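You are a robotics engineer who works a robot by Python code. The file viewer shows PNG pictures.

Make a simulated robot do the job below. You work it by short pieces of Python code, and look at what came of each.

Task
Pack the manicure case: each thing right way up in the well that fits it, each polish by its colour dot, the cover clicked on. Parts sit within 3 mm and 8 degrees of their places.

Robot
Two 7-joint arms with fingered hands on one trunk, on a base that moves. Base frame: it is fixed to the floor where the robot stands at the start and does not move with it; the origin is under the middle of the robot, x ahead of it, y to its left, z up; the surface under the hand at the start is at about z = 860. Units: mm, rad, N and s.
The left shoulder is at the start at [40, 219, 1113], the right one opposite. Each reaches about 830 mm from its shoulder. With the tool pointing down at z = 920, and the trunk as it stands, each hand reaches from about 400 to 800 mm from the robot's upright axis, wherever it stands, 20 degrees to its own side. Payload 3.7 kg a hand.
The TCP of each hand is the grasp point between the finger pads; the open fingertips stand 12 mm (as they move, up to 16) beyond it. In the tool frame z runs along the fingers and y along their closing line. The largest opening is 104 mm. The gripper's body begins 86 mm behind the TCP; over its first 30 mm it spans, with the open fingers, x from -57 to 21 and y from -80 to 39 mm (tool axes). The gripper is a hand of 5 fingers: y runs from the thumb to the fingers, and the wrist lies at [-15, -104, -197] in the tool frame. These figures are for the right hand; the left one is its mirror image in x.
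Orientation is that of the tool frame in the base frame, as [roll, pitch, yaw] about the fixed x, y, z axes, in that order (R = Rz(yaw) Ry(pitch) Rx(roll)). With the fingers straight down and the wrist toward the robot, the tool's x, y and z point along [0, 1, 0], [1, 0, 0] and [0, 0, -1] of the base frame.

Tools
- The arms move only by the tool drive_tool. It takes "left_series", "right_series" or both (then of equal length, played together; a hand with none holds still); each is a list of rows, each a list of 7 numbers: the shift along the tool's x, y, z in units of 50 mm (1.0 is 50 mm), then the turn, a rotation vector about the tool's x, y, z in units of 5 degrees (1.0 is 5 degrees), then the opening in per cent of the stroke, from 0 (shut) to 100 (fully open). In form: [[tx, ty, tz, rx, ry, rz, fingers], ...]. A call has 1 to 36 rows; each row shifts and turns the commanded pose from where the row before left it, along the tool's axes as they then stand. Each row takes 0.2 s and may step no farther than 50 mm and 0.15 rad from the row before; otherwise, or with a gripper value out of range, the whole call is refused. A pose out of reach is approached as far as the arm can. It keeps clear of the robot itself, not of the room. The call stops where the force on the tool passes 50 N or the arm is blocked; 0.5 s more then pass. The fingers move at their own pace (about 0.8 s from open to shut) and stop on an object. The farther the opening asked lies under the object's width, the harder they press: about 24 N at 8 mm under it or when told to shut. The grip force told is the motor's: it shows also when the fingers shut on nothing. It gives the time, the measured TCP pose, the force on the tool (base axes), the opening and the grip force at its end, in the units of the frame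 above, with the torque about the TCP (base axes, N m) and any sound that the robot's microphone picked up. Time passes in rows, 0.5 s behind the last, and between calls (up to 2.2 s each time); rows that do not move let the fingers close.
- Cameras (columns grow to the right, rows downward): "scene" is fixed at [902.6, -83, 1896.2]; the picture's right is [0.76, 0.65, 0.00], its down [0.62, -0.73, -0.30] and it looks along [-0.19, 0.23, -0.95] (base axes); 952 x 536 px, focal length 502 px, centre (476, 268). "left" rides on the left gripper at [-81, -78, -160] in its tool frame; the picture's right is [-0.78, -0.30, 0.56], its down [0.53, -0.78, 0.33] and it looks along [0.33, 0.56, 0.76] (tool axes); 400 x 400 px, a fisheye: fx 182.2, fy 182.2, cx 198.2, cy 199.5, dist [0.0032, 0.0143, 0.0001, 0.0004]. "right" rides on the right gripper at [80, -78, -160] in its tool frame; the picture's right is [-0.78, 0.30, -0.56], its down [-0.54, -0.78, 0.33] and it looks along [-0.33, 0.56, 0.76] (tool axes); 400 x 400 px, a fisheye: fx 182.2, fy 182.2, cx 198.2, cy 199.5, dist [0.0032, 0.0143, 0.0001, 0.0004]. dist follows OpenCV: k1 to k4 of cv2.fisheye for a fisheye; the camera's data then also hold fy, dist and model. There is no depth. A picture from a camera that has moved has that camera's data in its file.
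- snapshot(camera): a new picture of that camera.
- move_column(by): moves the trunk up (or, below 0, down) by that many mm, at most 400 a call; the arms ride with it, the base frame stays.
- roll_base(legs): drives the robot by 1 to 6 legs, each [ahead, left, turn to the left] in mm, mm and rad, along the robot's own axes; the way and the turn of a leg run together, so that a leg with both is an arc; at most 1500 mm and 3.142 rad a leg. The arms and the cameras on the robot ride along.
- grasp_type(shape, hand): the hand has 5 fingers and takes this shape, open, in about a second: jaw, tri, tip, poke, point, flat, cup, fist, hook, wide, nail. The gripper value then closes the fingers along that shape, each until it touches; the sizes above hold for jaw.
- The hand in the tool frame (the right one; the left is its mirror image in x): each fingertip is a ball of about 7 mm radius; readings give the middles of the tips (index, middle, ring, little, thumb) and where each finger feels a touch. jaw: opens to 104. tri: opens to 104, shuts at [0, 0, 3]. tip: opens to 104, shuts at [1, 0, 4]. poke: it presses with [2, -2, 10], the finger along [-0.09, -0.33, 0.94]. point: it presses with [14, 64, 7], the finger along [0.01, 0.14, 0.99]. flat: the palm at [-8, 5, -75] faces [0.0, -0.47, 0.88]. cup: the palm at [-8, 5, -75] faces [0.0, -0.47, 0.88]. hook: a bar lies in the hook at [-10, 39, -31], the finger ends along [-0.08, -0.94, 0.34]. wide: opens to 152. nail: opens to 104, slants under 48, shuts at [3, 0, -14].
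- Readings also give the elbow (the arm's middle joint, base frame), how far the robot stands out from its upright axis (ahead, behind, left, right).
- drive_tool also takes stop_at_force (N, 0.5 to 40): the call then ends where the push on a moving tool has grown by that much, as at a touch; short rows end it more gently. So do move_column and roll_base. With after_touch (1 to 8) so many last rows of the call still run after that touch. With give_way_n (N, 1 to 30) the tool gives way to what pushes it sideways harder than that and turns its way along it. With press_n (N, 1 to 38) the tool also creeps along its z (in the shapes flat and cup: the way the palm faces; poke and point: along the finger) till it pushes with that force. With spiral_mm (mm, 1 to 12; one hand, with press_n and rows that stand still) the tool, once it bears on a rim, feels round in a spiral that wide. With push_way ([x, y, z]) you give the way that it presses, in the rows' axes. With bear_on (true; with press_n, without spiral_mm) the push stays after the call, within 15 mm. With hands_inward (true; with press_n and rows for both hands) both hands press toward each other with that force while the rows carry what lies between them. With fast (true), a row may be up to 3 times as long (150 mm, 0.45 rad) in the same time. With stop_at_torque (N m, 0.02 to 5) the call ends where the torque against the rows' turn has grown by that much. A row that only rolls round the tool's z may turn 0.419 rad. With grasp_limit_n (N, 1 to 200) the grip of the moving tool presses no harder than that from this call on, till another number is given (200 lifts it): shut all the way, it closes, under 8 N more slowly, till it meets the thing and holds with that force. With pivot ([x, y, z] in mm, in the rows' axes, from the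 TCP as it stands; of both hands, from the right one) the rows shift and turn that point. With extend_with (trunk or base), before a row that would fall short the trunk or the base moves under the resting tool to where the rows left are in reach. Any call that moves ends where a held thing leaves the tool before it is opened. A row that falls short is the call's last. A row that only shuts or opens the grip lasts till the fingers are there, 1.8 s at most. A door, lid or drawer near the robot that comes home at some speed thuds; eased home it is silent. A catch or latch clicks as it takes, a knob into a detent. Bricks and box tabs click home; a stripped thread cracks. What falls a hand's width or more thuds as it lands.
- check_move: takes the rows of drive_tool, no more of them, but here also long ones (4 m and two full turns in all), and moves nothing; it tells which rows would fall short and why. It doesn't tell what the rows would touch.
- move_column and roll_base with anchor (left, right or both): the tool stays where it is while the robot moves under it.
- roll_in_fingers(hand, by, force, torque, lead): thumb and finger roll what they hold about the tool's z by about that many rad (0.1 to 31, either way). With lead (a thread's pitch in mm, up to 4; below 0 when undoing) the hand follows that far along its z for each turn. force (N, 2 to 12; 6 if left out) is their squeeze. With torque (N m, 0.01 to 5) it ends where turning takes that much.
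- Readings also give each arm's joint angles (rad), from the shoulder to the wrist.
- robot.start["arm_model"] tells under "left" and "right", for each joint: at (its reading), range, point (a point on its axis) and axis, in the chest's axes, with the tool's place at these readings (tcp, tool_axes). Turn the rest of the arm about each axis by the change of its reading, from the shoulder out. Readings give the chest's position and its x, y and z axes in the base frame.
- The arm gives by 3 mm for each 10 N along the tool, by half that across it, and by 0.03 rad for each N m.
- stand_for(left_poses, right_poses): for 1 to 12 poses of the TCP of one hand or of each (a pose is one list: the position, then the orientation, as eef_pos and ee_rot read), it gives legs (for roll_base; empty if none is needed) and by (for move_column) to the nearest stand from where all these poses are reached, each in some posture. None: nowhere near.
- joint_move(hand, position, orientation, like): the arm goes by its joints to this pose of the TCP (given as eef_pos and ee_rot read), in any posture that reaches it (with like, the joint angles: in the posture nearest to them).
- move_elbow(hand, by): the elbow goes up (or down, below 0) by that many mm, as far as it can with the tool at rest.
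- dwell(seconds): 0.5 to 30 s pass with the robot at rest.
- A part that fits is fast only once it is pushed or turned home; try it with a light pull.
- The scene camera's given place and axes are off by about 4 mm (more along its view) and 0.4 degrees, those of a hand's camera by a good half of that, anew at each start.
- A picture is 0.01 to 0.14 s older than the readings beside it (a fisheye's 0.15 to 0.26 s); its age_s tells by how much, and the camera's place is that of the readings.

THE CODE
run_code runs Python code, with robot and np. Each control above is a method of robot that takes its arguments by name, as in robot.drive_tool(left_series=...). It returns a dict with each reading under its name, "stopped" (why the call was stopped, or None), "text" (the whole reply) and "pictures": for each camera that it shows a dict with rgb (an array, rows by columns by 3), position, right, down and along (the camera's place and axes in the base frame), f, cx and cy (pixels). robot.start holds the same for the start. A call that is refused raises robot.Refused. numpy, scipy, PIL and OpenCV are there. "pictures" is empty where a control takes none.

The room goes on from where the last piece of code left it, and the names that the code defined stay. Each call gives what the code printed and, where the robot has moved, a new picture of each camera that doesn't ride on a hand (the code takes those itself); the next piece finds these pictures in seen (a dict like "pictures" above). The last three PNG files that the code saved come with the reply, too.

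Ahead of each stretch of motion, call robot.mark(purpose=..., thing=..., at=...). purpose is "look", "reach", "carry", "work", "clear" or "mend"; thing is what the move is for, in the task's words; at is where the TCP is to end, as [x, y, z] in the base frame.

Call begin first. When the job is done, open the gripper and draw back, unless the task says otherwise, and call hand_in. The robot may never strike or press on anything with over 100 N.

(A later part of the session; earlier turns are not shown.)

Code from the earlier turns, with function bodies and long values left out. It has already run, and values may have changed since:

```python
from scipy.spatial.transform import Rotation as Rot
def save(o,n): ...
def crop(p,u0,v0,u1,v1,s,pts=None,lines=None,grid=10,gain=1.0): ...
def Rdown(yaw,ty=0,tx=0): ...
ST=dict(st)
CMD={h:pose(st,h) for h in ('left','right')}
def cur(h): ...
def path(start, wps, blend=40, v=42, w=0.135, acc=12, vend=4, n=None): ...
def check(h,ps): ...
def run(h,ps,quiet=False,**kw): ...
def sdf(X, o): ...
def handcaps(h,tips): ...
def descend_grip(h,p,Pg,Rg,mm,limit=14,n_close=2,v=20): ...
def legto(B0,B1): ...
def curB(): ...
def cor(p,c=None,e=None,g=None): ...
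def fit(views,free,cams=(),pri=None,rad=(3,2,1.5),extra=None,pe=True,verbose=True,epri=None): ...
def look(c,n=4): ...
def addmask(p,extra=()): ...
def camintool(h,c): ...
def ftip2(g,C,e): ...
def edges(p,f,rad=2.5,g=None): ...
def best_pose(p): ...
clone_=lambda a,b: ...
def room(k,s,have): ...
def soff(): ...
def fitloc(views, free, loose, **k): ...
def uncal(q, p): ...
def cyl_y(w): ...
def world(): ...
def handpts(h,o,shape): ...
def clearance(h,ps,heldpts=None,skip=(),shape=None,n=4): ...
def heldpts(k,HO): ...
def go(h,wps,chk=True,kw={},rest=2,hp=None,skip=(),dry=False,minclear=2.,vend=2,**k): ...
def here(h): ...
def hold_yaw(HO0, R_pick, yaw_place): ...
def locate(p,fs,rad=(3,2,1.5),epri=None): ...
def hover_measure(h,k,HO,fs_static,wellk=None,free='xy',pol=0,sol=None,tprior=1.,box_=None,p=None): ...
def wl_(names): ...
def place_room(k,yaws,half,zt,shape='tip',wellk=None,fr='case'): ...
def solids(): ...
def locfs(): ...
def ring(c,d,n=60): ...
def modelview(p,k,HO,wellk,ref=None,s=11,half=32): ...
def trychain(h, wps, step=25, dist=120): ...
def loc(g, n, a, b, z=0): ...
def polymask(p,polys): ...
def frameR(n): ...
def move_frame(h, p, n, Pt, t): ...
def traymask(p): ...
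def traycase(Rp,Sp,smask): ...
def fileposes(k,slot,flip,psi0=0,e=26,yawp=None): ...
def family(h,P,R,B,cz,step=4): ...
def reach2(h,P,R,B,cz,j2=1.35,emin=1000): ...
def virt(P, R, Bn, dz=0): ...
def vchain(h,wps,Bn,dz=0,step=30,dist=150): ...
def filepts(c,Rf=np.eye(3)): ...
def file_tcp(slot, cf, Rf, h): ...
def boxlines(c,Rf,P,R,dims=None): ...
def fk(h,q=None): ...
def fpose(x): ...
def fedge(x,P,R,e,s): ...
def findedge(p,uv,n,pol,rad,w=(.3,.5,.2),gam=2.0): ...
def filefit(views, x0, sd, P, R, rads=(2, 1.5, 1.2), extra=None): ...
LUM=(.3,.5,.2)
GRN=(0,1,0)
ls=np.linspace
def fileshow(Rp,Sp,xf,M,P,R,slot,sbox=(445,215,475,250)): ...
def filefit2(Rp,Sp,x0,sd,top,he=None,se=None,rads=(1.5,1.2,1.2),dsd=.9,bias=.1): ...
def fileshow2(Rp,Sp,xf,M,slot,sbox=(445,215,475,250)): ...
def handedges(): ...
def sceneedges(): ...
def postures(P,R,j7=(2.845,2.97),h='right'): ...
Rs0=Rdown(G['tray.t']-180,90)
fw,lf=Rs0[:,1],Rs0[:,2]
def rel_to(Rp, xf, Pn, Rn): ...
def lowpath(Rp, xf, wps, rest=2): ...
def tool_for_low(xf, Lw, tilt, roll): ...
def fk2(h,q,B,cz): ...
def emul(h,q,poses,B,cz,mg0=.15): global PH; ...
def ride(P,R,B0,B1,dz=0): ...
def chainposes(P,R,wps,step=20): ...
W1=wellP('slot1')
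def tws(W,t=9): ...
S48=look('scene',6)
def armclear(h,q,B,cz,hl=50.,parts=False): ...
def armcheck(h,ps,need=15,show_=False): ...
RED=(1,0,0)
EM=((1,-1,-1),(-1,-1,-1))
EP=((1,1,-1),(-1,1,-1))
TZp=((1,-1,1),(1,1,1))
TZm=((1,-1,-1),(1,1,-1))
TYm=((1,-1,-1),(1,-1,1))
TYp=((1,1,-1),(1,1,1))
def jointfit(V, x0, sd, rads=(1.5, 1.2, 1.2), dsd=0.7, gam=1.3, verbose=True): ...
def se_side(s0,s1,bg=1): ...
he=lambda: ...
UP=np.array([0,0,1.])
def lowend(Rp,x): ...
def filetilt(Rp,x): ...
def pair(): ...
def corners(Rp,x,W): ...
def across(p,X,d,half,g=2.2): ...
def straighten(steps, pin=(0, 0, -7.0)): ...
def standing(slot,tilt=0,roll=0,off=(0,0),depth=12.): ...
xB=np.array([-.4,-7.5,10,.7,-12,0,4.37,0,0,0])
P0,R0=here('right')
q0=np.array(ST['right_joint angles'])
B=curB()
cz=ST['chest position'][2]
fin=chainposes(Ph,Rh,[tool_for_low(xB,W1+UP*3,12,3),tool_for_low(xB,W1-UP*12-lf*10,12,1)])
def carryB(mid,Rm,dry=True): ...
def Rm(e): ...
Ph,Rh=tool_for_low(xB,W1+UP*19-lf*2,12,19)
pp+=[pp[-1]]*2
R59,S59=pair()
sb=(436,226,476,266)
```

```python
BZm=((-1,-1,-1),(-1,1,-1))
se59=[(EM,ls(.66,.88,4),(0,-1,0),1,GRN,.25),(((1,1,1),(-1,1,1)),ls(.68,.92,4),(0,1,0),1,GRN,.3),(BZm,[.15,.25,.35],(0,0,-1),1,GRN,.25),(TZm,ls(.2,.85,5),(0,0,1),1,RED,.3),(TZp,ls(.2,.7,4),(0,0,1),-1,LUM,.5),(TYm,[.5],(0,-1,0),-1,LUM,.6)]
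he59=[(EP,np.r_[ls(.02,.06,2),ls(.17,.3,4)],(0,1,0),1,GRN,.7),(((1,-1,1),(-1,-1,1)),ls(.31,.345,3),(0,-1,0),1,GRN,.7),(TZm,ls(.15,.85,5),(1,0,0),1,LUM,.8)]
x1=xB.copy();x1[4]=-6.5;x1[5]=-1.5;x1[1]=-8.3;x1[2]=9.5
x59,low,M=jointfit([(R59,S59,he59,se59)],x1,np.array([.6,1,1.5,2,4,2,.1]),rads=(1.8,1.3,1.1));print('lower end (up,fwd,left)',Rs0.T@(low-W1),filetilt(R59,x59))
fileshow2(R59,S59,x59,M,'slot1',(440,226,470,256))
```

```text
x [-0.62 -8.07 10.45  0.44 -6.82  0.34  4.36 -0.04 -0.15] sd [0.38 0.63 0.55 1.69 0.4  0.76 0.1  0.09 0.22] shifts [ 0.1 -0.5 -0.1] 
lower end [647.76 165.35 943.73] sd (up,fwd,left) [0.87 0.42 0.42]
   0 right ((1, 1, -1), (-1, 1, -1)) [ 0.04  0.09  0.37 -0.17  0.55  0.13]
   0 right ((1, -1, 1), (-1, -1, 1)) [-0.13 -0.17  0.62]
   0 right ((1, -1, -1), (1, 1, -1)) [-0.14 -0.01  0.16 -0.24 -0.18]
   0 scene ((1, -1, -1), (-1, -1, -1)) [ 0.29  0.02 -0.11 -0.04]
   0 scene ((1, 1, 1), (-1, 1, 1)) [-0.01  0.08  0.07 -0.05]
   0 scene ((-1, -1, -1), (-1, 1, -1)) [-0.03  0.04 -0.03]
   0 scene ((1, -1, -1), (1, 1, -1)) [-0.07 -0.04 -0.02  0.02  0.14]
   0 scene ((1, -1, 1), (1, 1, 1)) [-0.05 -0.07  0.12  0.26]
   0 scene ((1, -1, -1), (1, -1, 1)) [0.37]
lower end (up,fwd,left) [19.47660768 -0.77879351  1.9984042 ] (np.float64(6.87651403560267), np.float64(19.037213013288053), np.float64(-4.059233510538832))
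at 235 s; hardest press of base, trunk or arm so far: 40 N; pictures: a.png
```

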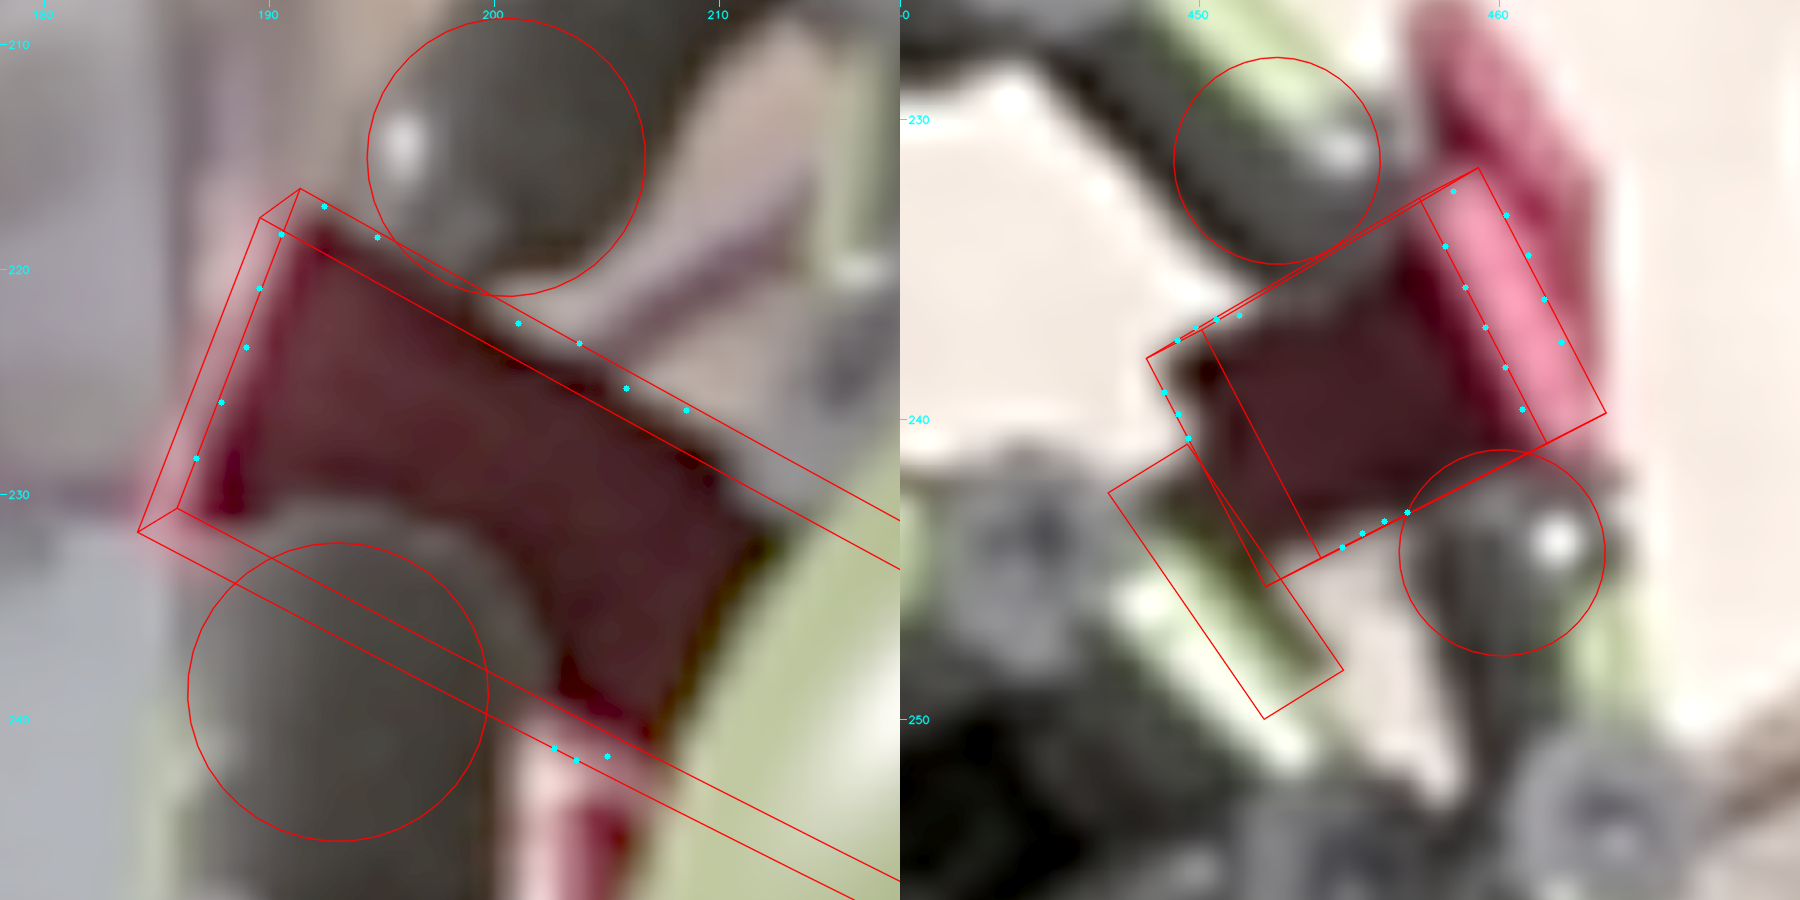

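```python
L0=lowend(R59,x59);L1=W1+UP*3.8-fw*.3
wl=[(L0+(L1-L0)*f,6.9,19-18*g) for f,g in((.2,.25),(.5,.6),(.8,.9),(1,1))]
ps=lowpath(R59,x59,wl);CMD['right']=cur('right')
print(clearance('right',ps,filepts(*fpose(x59)))[:4],check('right',ps).split('\n')[0]);armcheck('right',ps)
r=run('right',ps);print(ST['right_joint angles'],ST['right_elbow'])
R60,S60=pair();print('lower end by model (up,fwd,left)',Rs0.T@(lowend(R60,x59)-W1))
sb=(436,224,466,254);fileshow2(R60,S60,x59,[],'slot1',sb);save(crop(cor(S60),*sb,30,gain=1.4),'c.png')
```

```text
[('fileAP', (-2.8, 3)), ('held-tray', (2.5, 5)), ('held-fileAP', (11.9, 2)), ('tray', (15.7, 3))] every row is in reach
arm clearance (elbow, forearm, wrist) [37. 21. 52.] end [ 0.32  0.28 -0.3   1.51 -0.66 -0.34  2.57] elbow [ 315. -208.  943.] jump 0.14
right t=236.2 P [654.7 175.8 989.8] yaw -17.1 err [-1.2 -1.9  0. ] [ 0.17 -0.04 -0.28] F [-0.1, 0.1, -0.1] open 13.2 grip 4.8 | stopped: None
    left_mean force: [0.04, 0.49, 0.2]
    right_mean force: [0.06, -0.33, 0.12]
    right_touch: [[0.2, 8.0, -9.2], -, -, -, [0.3, -10.3, -7.9]]
    right joints allow a turn about the tool's z of: [2.967, -0.349]
    hardest press of base, trunk or arm so far: 40 N
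    stops so far: 1
[0.316, 0.25, -0.274, 1.513, -0.648, -0.321, 2.527] [304.2, -206.8, 936.9]
[-0.7  3.1 -1.8 -0.4  0.4 -0.3] [654.22 176.17 988.92] [653.61 175.78 989.74]
lower end by model (up,fwd,left) [ 1.9512721   0.83419553 -1.88044746]
at 236 s; hardest press of base, trunk or arm so far: 40 N; pictures: scene, a.png, c.png
```

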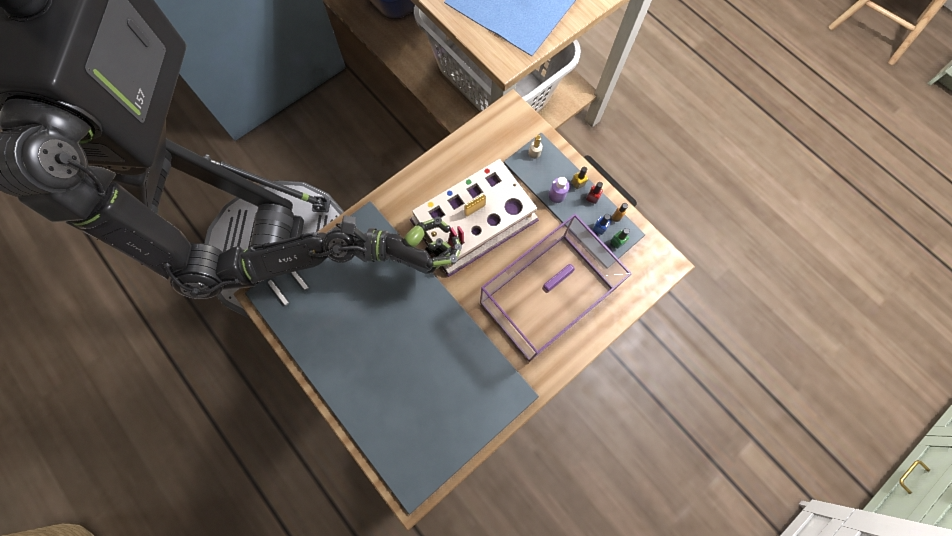

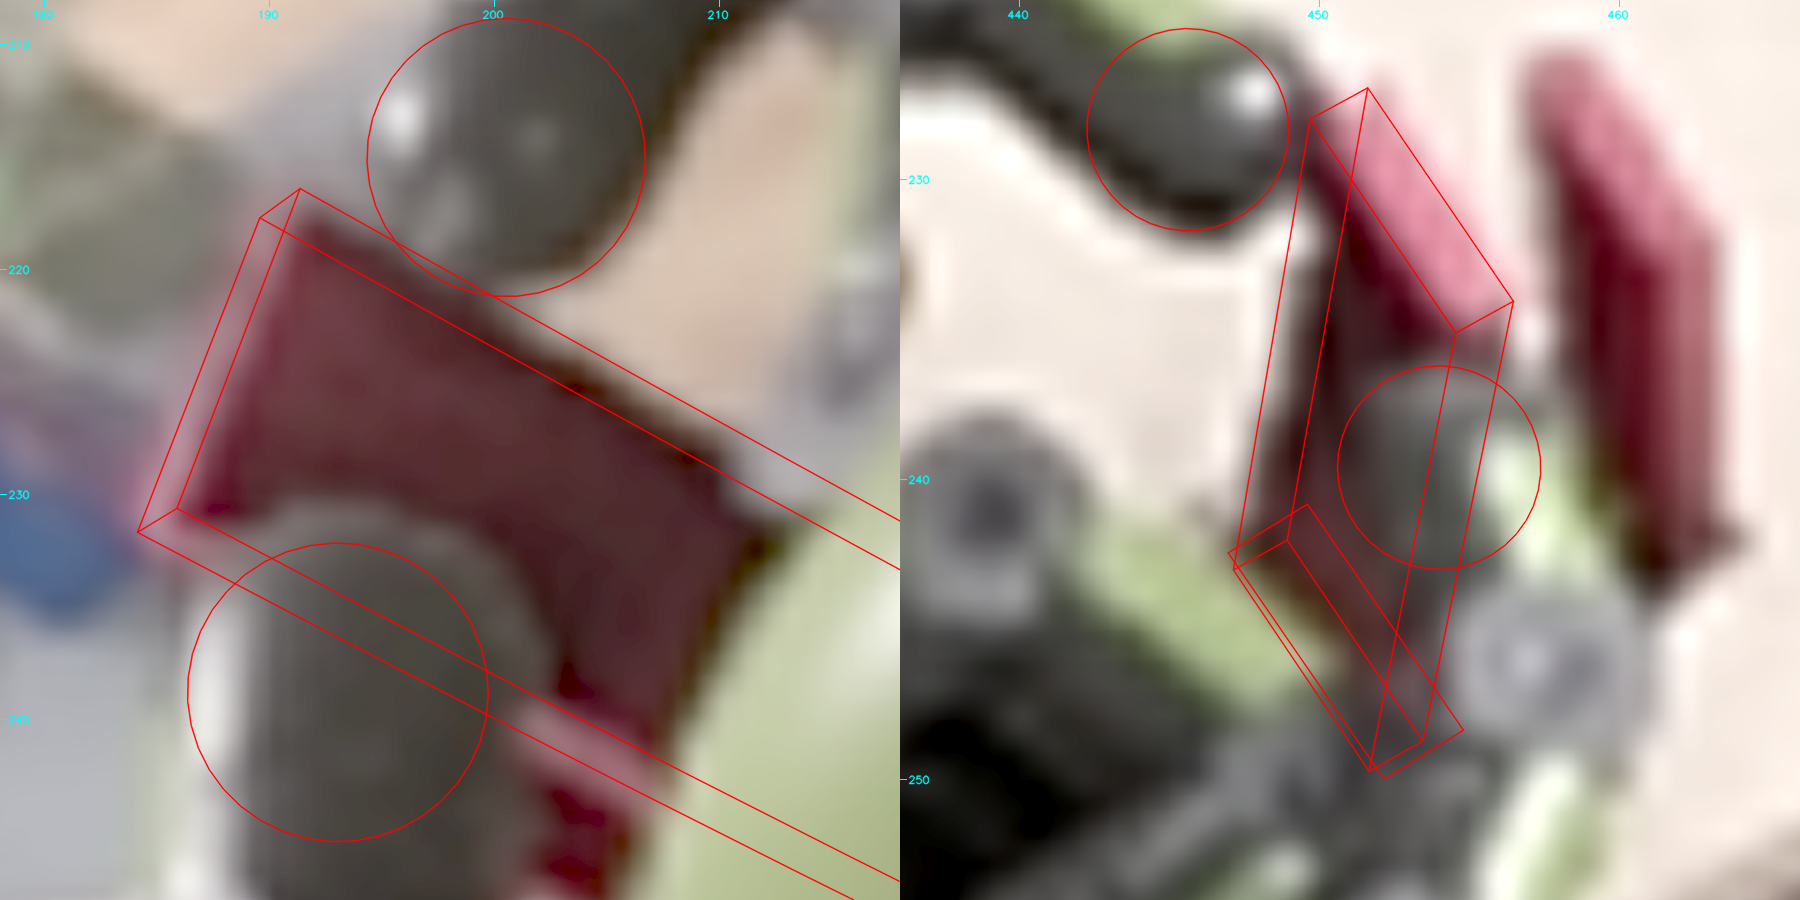

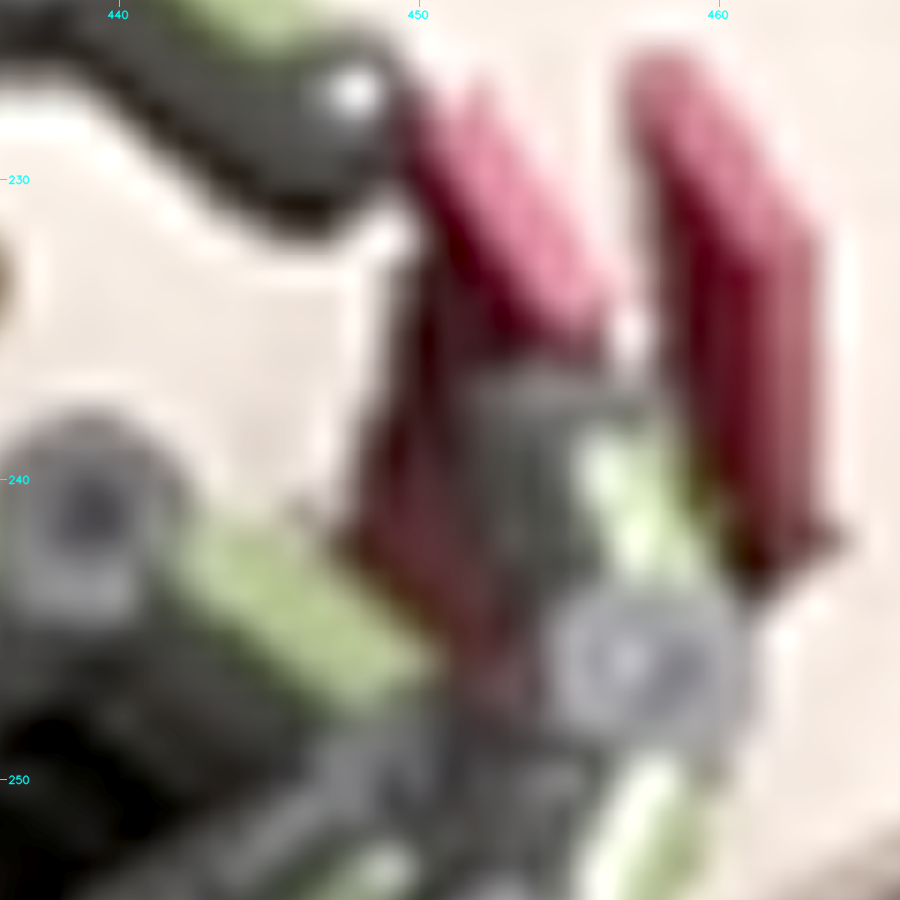

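```python
se60=[(EM,ls(.4,.85,7),(0,-1,-1),1,GRN,.25),(TZp,ls(.15,.8,4),(0,0,1),1,GRN,.35),(TZm,ls(.25,.8,4),(0,0,1),1,RED,.3),(TYm,[.7],(0,-1,0),1,GRN,.5),(TYp,[.8],(0,1,0),1,GRN,.6)]
he60=[(EP,np.r_[ls(.02,.06,2),ls(.17,.3,4)],(0,1,0),1,GRN,.7),(TZm,ls(.15,.85,5),(1,0,0),1,LUM,.8)]
x60,low,M=jointfit([(R59,S59,he59,se59),(R60,S60,he60,se60)],x59,np.array([.6,1,1.5,2,4,2,.1]));print('lower end (up,fwd,left)',Rs0.T@(low-W1),filetilt(R60,x60));print(corners(R60,x60,W1))
xs,lows,Ms=jointfit([(R60,S60,he60,se60)],x60,np.array([.3,.6,.6,2,4,.5,.05]),verbose=False);print('alone: lower end (up,fwd,left)',Rs0.T@(lows-W1))
fileshow2(R60,S60,x60,M,'slot1',sb)
print('arm now',armclear('right',ST['right_joint angles'],curB(),ST['chest position'][2],parts=True))
for al in(0,3,5):
    ps=straighten([(0,5,0,al*.4,0),(3,10,0,al*.8,0),(7,14,0,al,0)]);armcheck('right',ps,need=-99)
```

```text
x [-0.55 -8.02 10.47 -0.28 -6.93  0.83  4.36 -0.05 -0.2 ] sd [0.31 0.49 0.44 1.54 0.38 0.58 0.1  0.08 0.21] shifts [ 0.4 -0.7 -0.3  0.1 -0.2 -0.1] 
lower end [647.76 161.56 926.32] sd (up,fwd,left) [0.79 0.64 0.47]
   0 right ((1, 1, -1), (-1, 1, -1)) [ 0.09  0.13  0.35 -0.22  0.48  0.05]
   0 right ((1, -1, 1), (-1, -1, 1)) [-0.07 -0.18  0.52]
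   0 right ((1, -1, -1), (1, 1, -1)) [-0.1   0.02  0.13 -0.29 -0.25]
   0 scene ((1, -1, -1), (-1, -1, -1)) [ 0.28  0.03 -0.08 -0.  ]
   0 scene ((1, 1, 1), (-1, 1, 1)) [ 0.02  0.08  0.01 -0.1 ]
   0 scene ((-1, -1, -1), (-1, 1, -1)) [-0.02  0.05  0.02]
   0 scene ((1, -1, -1), (1, 1, -1)) [-0.01 -0.03  0.01  0.01  0.08]
   0 scene ((1, -1, 1), (1, 1, 1)) [-0.05 -0.    0.17  0.29]
   0 scene ((1, -1, -1), (1, -1, 1)) [0.08]
   1 right ((1, 1, -1), (-1, 1, -1)) [-0.05  0.07  0.31 -0.17 -0.05  0.11]
   1 right ((1, -1, -1), (1, 1, -1)) [-0.08 -0.18  0.14  0.32 -0.  ]
   1 scene ((1, -1, -1), (-1, -1, -1)) [ 0.01  0.07  0.18  0.11 -0.19 -0.19 -0.06]
   1 scene ((1, -1, 1), (1, 1, 1)) [-0.08 -0.08 -0.17  0.25]
   1 scene ((1, -1, -1), (1, 1, -1)) [-0.06  0.04  0.07  0.04]
   1 scene ((1, -1, -1), (1, -1, 1)) [-0.]
   1 scene ((1, 1, -1), (1, 1, 1)) [-0.57]
lower end (up,fwd,left) [ 2.05875498  0.27808447 -1.63471508] (np.float64(7.017585185726563), np.float64(1.4747690279782941), np.float64(-1.1428088430370242))
[[ 2.5 -8.4 -3.5]
 [ 2.  -8.3  0.6]
 [ 2.1  8.9 -3.9]
 [ 1.6  9.   0.3]]
x [-0.57 -7.97 10.31 -0.91 -7.19  0.91  4.36 -0.04 -0.12] sd [0.26 0.43 0.42 1.8  1.05 0.49 0.05 0.18 0.25] shifts [ 0.2 -0.2 -0.1] 
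lower end [647.63 161.32 926.15] sd (up,fwd,left) [0.81 0.81 1.12]
alone: lower end (up,fwd,left) [ 1.89665658  0.22671135 -1.904443  ]
arm now [38. 19. 50.]
arm clearance (elbow, forearm, wrist) [39. 14. 37.] end [ 0.28  0.24 -0.24  1.51 -0.69 -0.28  2.55] elbow [ 300. -207.  935.] jump 0.02
arm clearance (elbow, forearm, wrist) [39. 19. 47.] end [ 0.3   0.3  -0.31  1.54 -0.6  -0.37  2.51] elbow [ 314. -219.  941.] jump 0.03
arm clearance (elbow, forearm, wrist) [41. 20. 52.] end [ 0.31  0.34 -0.35  1.56 -0.54 -0.42  2.47] elbow [ 322. -225.  946.] jump 0.05
at 236 s; hardest press of base, trunk or arm so far: 40 N; pictures: a.png
```

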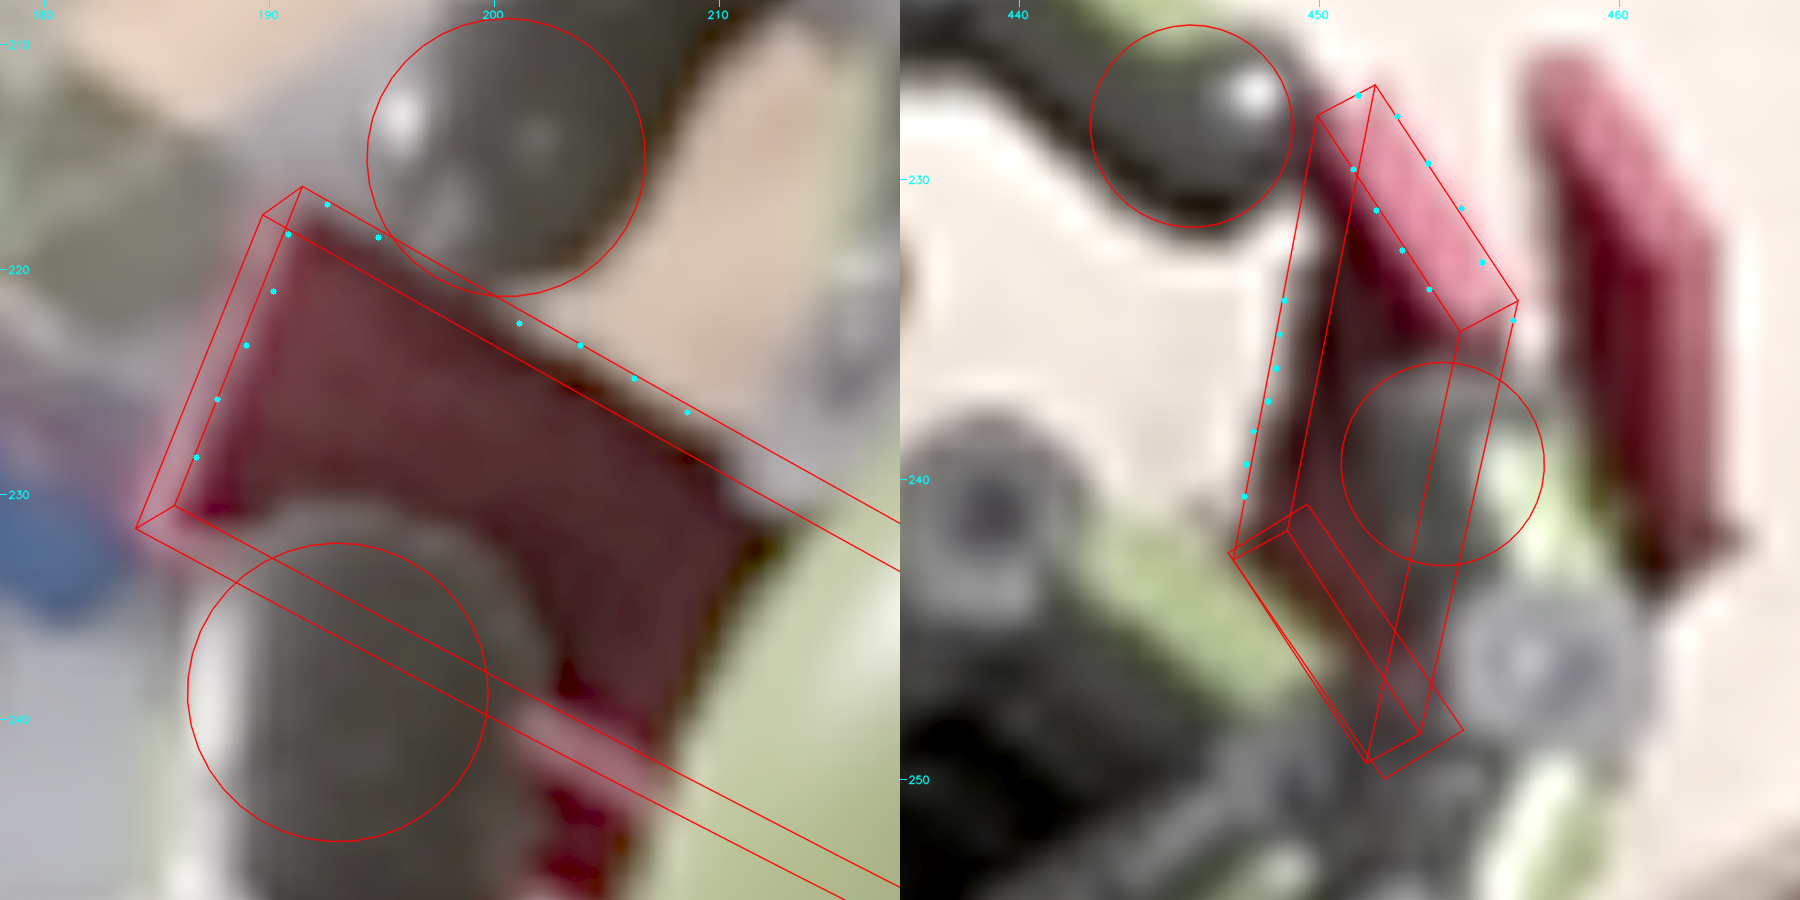

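```python
CMD['right']=cur('right');P,R=CMD['right']
ps=[(P+UP*h_+fw*f_+lf*l_,R,0) for h_,f_,l_ in((0,-.2,1.5),(-.3,-.2,1.8),(-1.5,-.2,1.8),(-3,-.2,1.7),(-4.8,-.2,1.5),(-7,-.2,1.1),(-7,-.2,1.1))]
r=run('right',ps,stop_at_force=1.7)
R61,S61=pair();print('lower end by model (up,fwd,left)',Rs0.T@(lowend(R61,x60)-W1))
fileshow2(R61,S61,x60,[],'slot1',sb);save(np.hstack([crop(cor(p),178,208,218,248,20,gain=2) for p in(R60,R61)]),'b.png')
```

```text
right t=237.9 P [656.1 178.7 985.9] yaw -17.2 err [1.3 1.8 3.1] [-0.1   0.05 -0.06] F [-0.1, -0.2, -0.2] open 13.1 grip 5.7 | stopped: stopped in row 6 (right hand): the force on the tool changed by as much as was asked; the commanded pose now lies on the row's line, as far along as the tool got
    right_touch: [[-0.1, 8.5, -9.5], -, -, -, [-0.4, -10.8, -8.0]]
    right joints allow a turn about the tool's z of: [2.967, -0.349]
    hardest press of base, trunk or arm so far: 40 N
    stops so far: 1
    stopped in row 6 (right hand): the force on the tool changed by as much as was asked; the commanded pose now lies on the row's line, as far along as the tool got
[-1.   2.4 -2.4 -0.1  0.8 -0.5] [654.69 178.52 986.88] [655.01 178.68 985.84]
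lower end by model (up,fwd,left) [ 0.01059066 -0.09265241  0.81224068]
at 238 s; hardest press of base, trunk or arm so far: 40 N; pictures: scene, a.png, b.png
```

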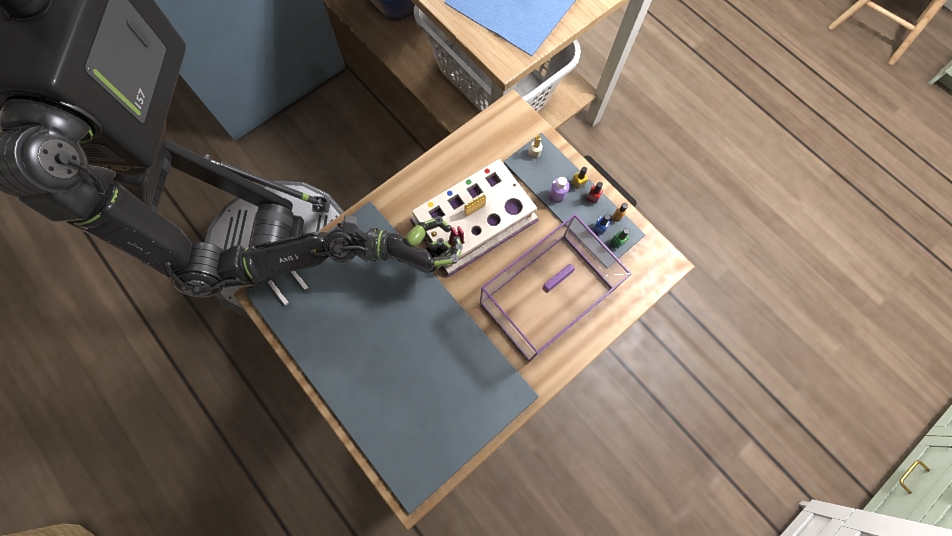

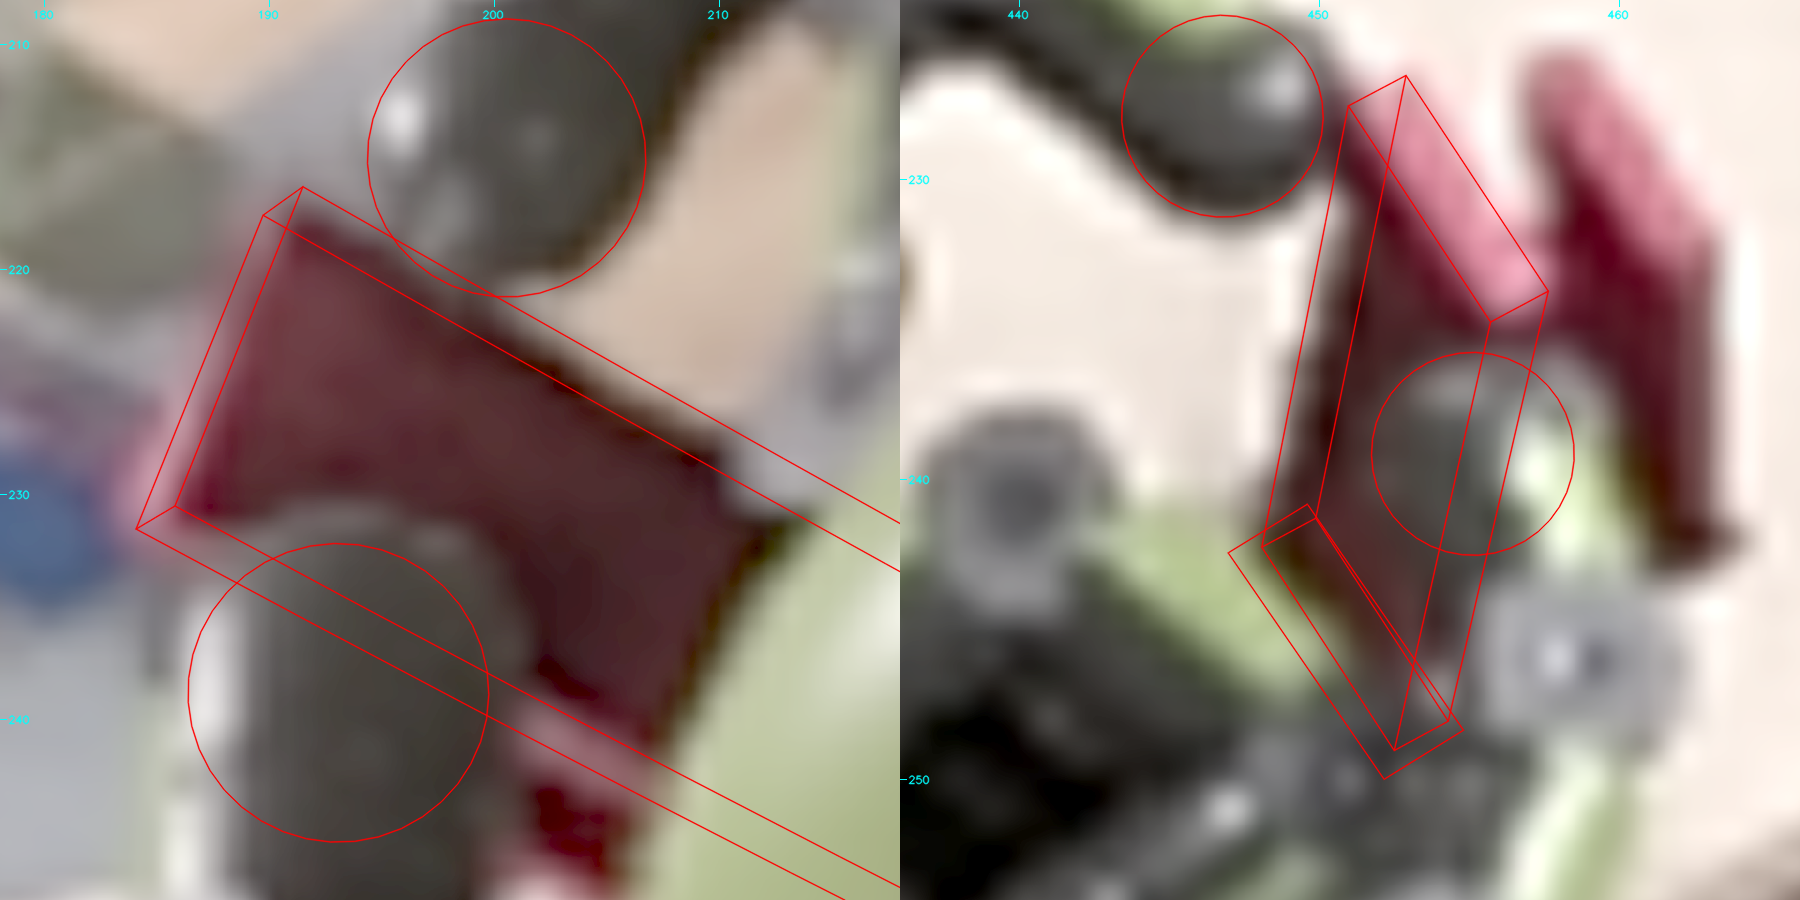

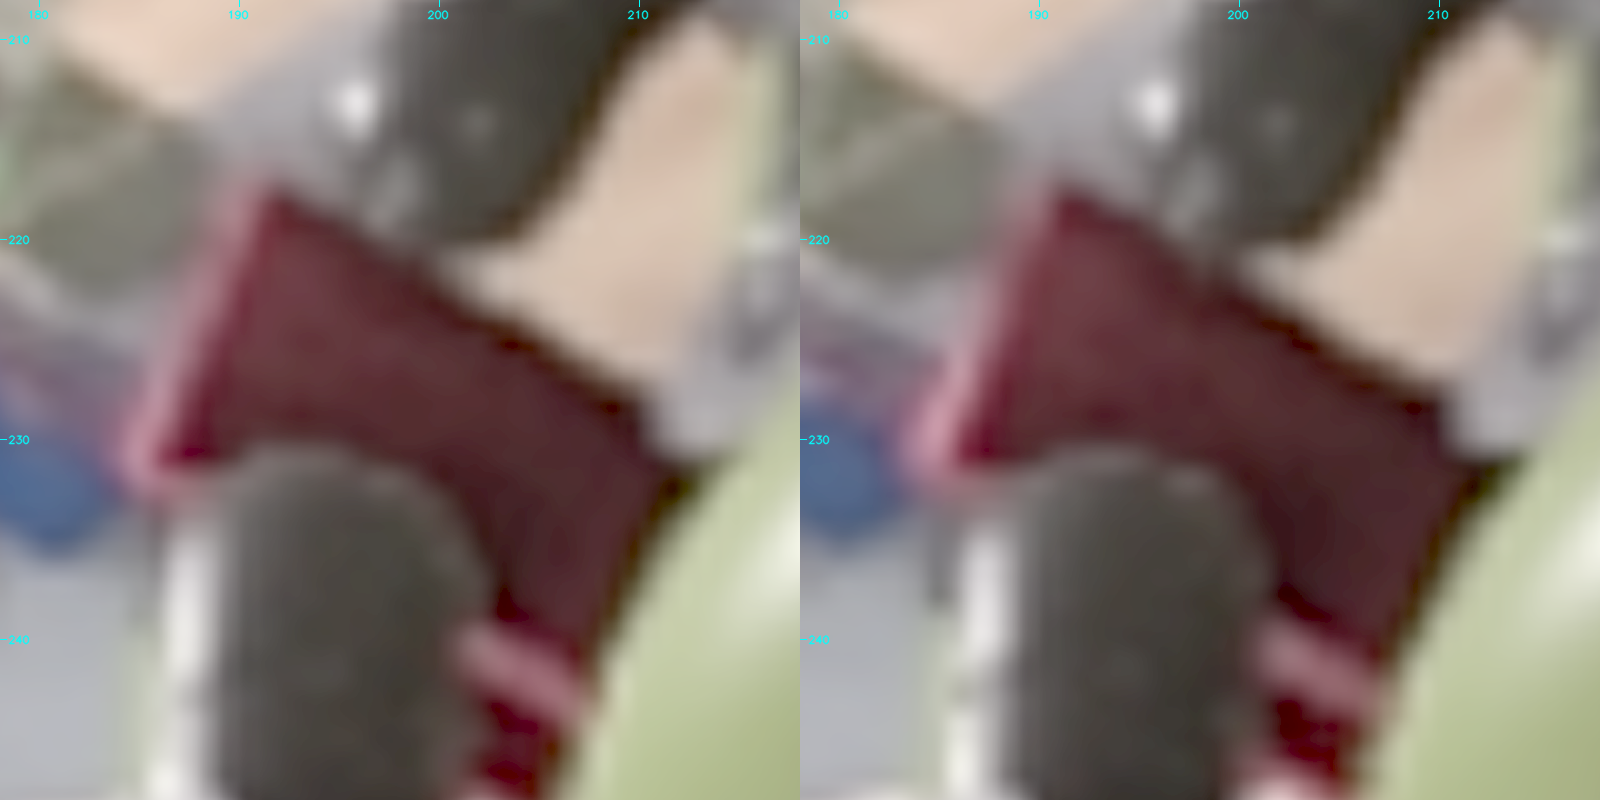

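```python
se61=[(EM,ls(.4,.8,6),(0,-1,-1),1,GRN,.25),(TZp,ls(.15,.55,3),(0,0,1),1,GRN,.35),(TZm,ls(.25,.8,4),(0,0,1),1,RED,.3),(TYm,[.7],(0,-1,0),1,GRN,.5)]
x1=x60.copy();x1[2]+=.4
x61,low,M=jointfit([(R61,S61,he60,se61)],x1,np.array([.25,.4,.6,1.5,.6,.4,.05]),verbose=False);d=Rs0.T@(low-W1);print('lower end (up,fwd,left)',d,filetilt(R61,x61));print(corners(R61,x61,W1))
for g in(2.2,):
    s,I=across(S48,[W1+fw*k for k in(-5,-2.5,0,2.5,5)],lf,9,g);bg=np.r_[I[:10],I[-10:]].mean();print('slot width',((bg-I).sum()*(s[1]-s[0])/(bg-(25/255)**g)).round(2),'centre',((bg-I)@s/(bg-I).sum()).round(2))
    s,I=across(S48,[W1],fw,15,g);h_=(I[:8].mean()+I[45:75].mean())/2;k=np.where(I<h_)[0];print('slot ends',s[k[0]],s[k[-1]])
fileshow2(R61,S61,x61,M,'slot1',sb)
```

```text
x [-0.61 -7.95 10.9  -0.27 -7.1   0.91  4.36  0.02 -0.11] sd [0.23 0.33 0.4  1.38 0.56 0.39 0.05 0.16 0.24] shifts [-0.  -0.1 -0. ] 
lower end [647.78 164.1  924.78] sd (up,fwd,left) [0.79 0.73 0.64]
lower end (up,fwd,left) [ 0.52475951 -0.41771429  0.80995712] (np.float64(7.120413738129699), np.float64(1.6978229606385233), np.float64(-1.2137046394850437))
[[ 1.  -9.1 -1.1]
 [ 0.5 -9.   3.1]
 [ 0.6  8.2 -1.5]
 [ 0.   8.3  2.7]]
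slot width 5.4 centre -0.33
slot ends -9.5 9.75
at 238 s; hardest press of base, trunk or arm so far: 40 N; pictures: a.png
```

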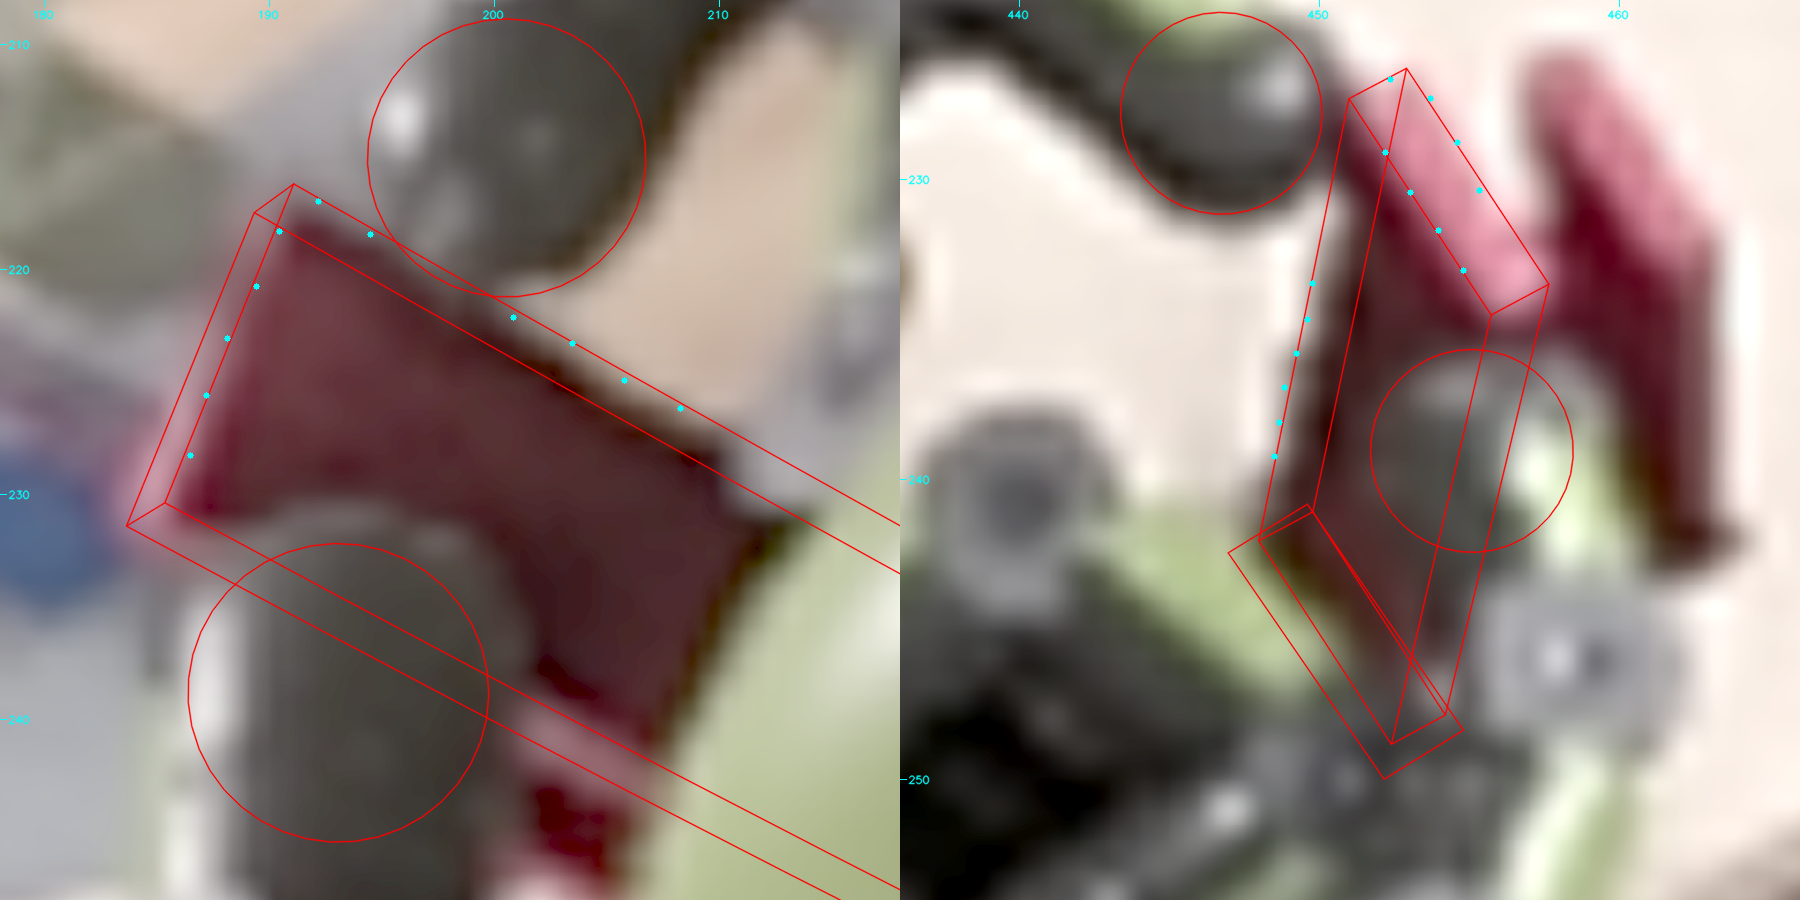

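```python
CMD['right']=cur('right');P,R=CMD['right'];d=UP*.9+fw*.45-lf*1.15
r=run('right',[(P+d*np.array([.7,.7,1]),R,0),(P+d,R,0),(P+d,R,0)])
R62,S62=pair()
x62,low,M=jointfit([(R61,S61,he60,se61),(R62,S62,he60,se61)],x61,np.array([.25,.4,.6,1.5,.6,.4,.05]),verbose=False);d=Rs0.T@(low-W1);print('lower end (up,fwd,left)',d,filetilt(R62,x62));print(corners(R62,x62,W1))
fileshow2(R62,S62,x62,M,'slot1',sb)
```

```text
right t=238.5 P [656.1 177.7 987.9] yaw -17.2 err [-0.1  0.2  1.1] [0. 0. 0.] F [-0.7, 0.7, 0.4] open 13.1 grip 4.9 | stopped: None
    right_touch: [[-0.4, 7.3, -8.5], -, -, -, [0.0, -9.9, -8.0]]
    right joints allow a turn about the tool's z of: [2.967, -0.349]
    hardest press of base, trunk or arm so far: 40 N
    stops so far: 1
[ 0.8  1.  -3.3 -0.3 -1.   1.2] [655.62 177.5  988.7 ] [655.01 177.68 987.84]
x [-0.66 -7.91 10.84 -0.3  -7.35  1.02  4.36  0.   -0.11] sd [0.22 0.3  0.35 1.28 0.55 0.38 0.05 0.14 0.22] shifts [ 0.1 -0.1 -0.1 -0.  -0.1 -0. ] 
lower end [648.46 162.92 926.59] sd (up,fwd,left) [0.76 0.67 0.62]
lower end (up,fwd,left) [ 2.33124797  0.56959499 -0.13068068] (np.float64(7.373033762137965), np.float64(1.8167564924030055), np.float64(-1.29695852272731))
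[[ 2.9 -8.1 -2. ]
 [ 2.3 -8.   2.1]
 [ 2.4  9.2 -2.4]
 [ 1.8  9.3  1.8]]
at 239 s; hardest press of base, trunk or arm so far: 40 N; pictures: scene, a.png
```

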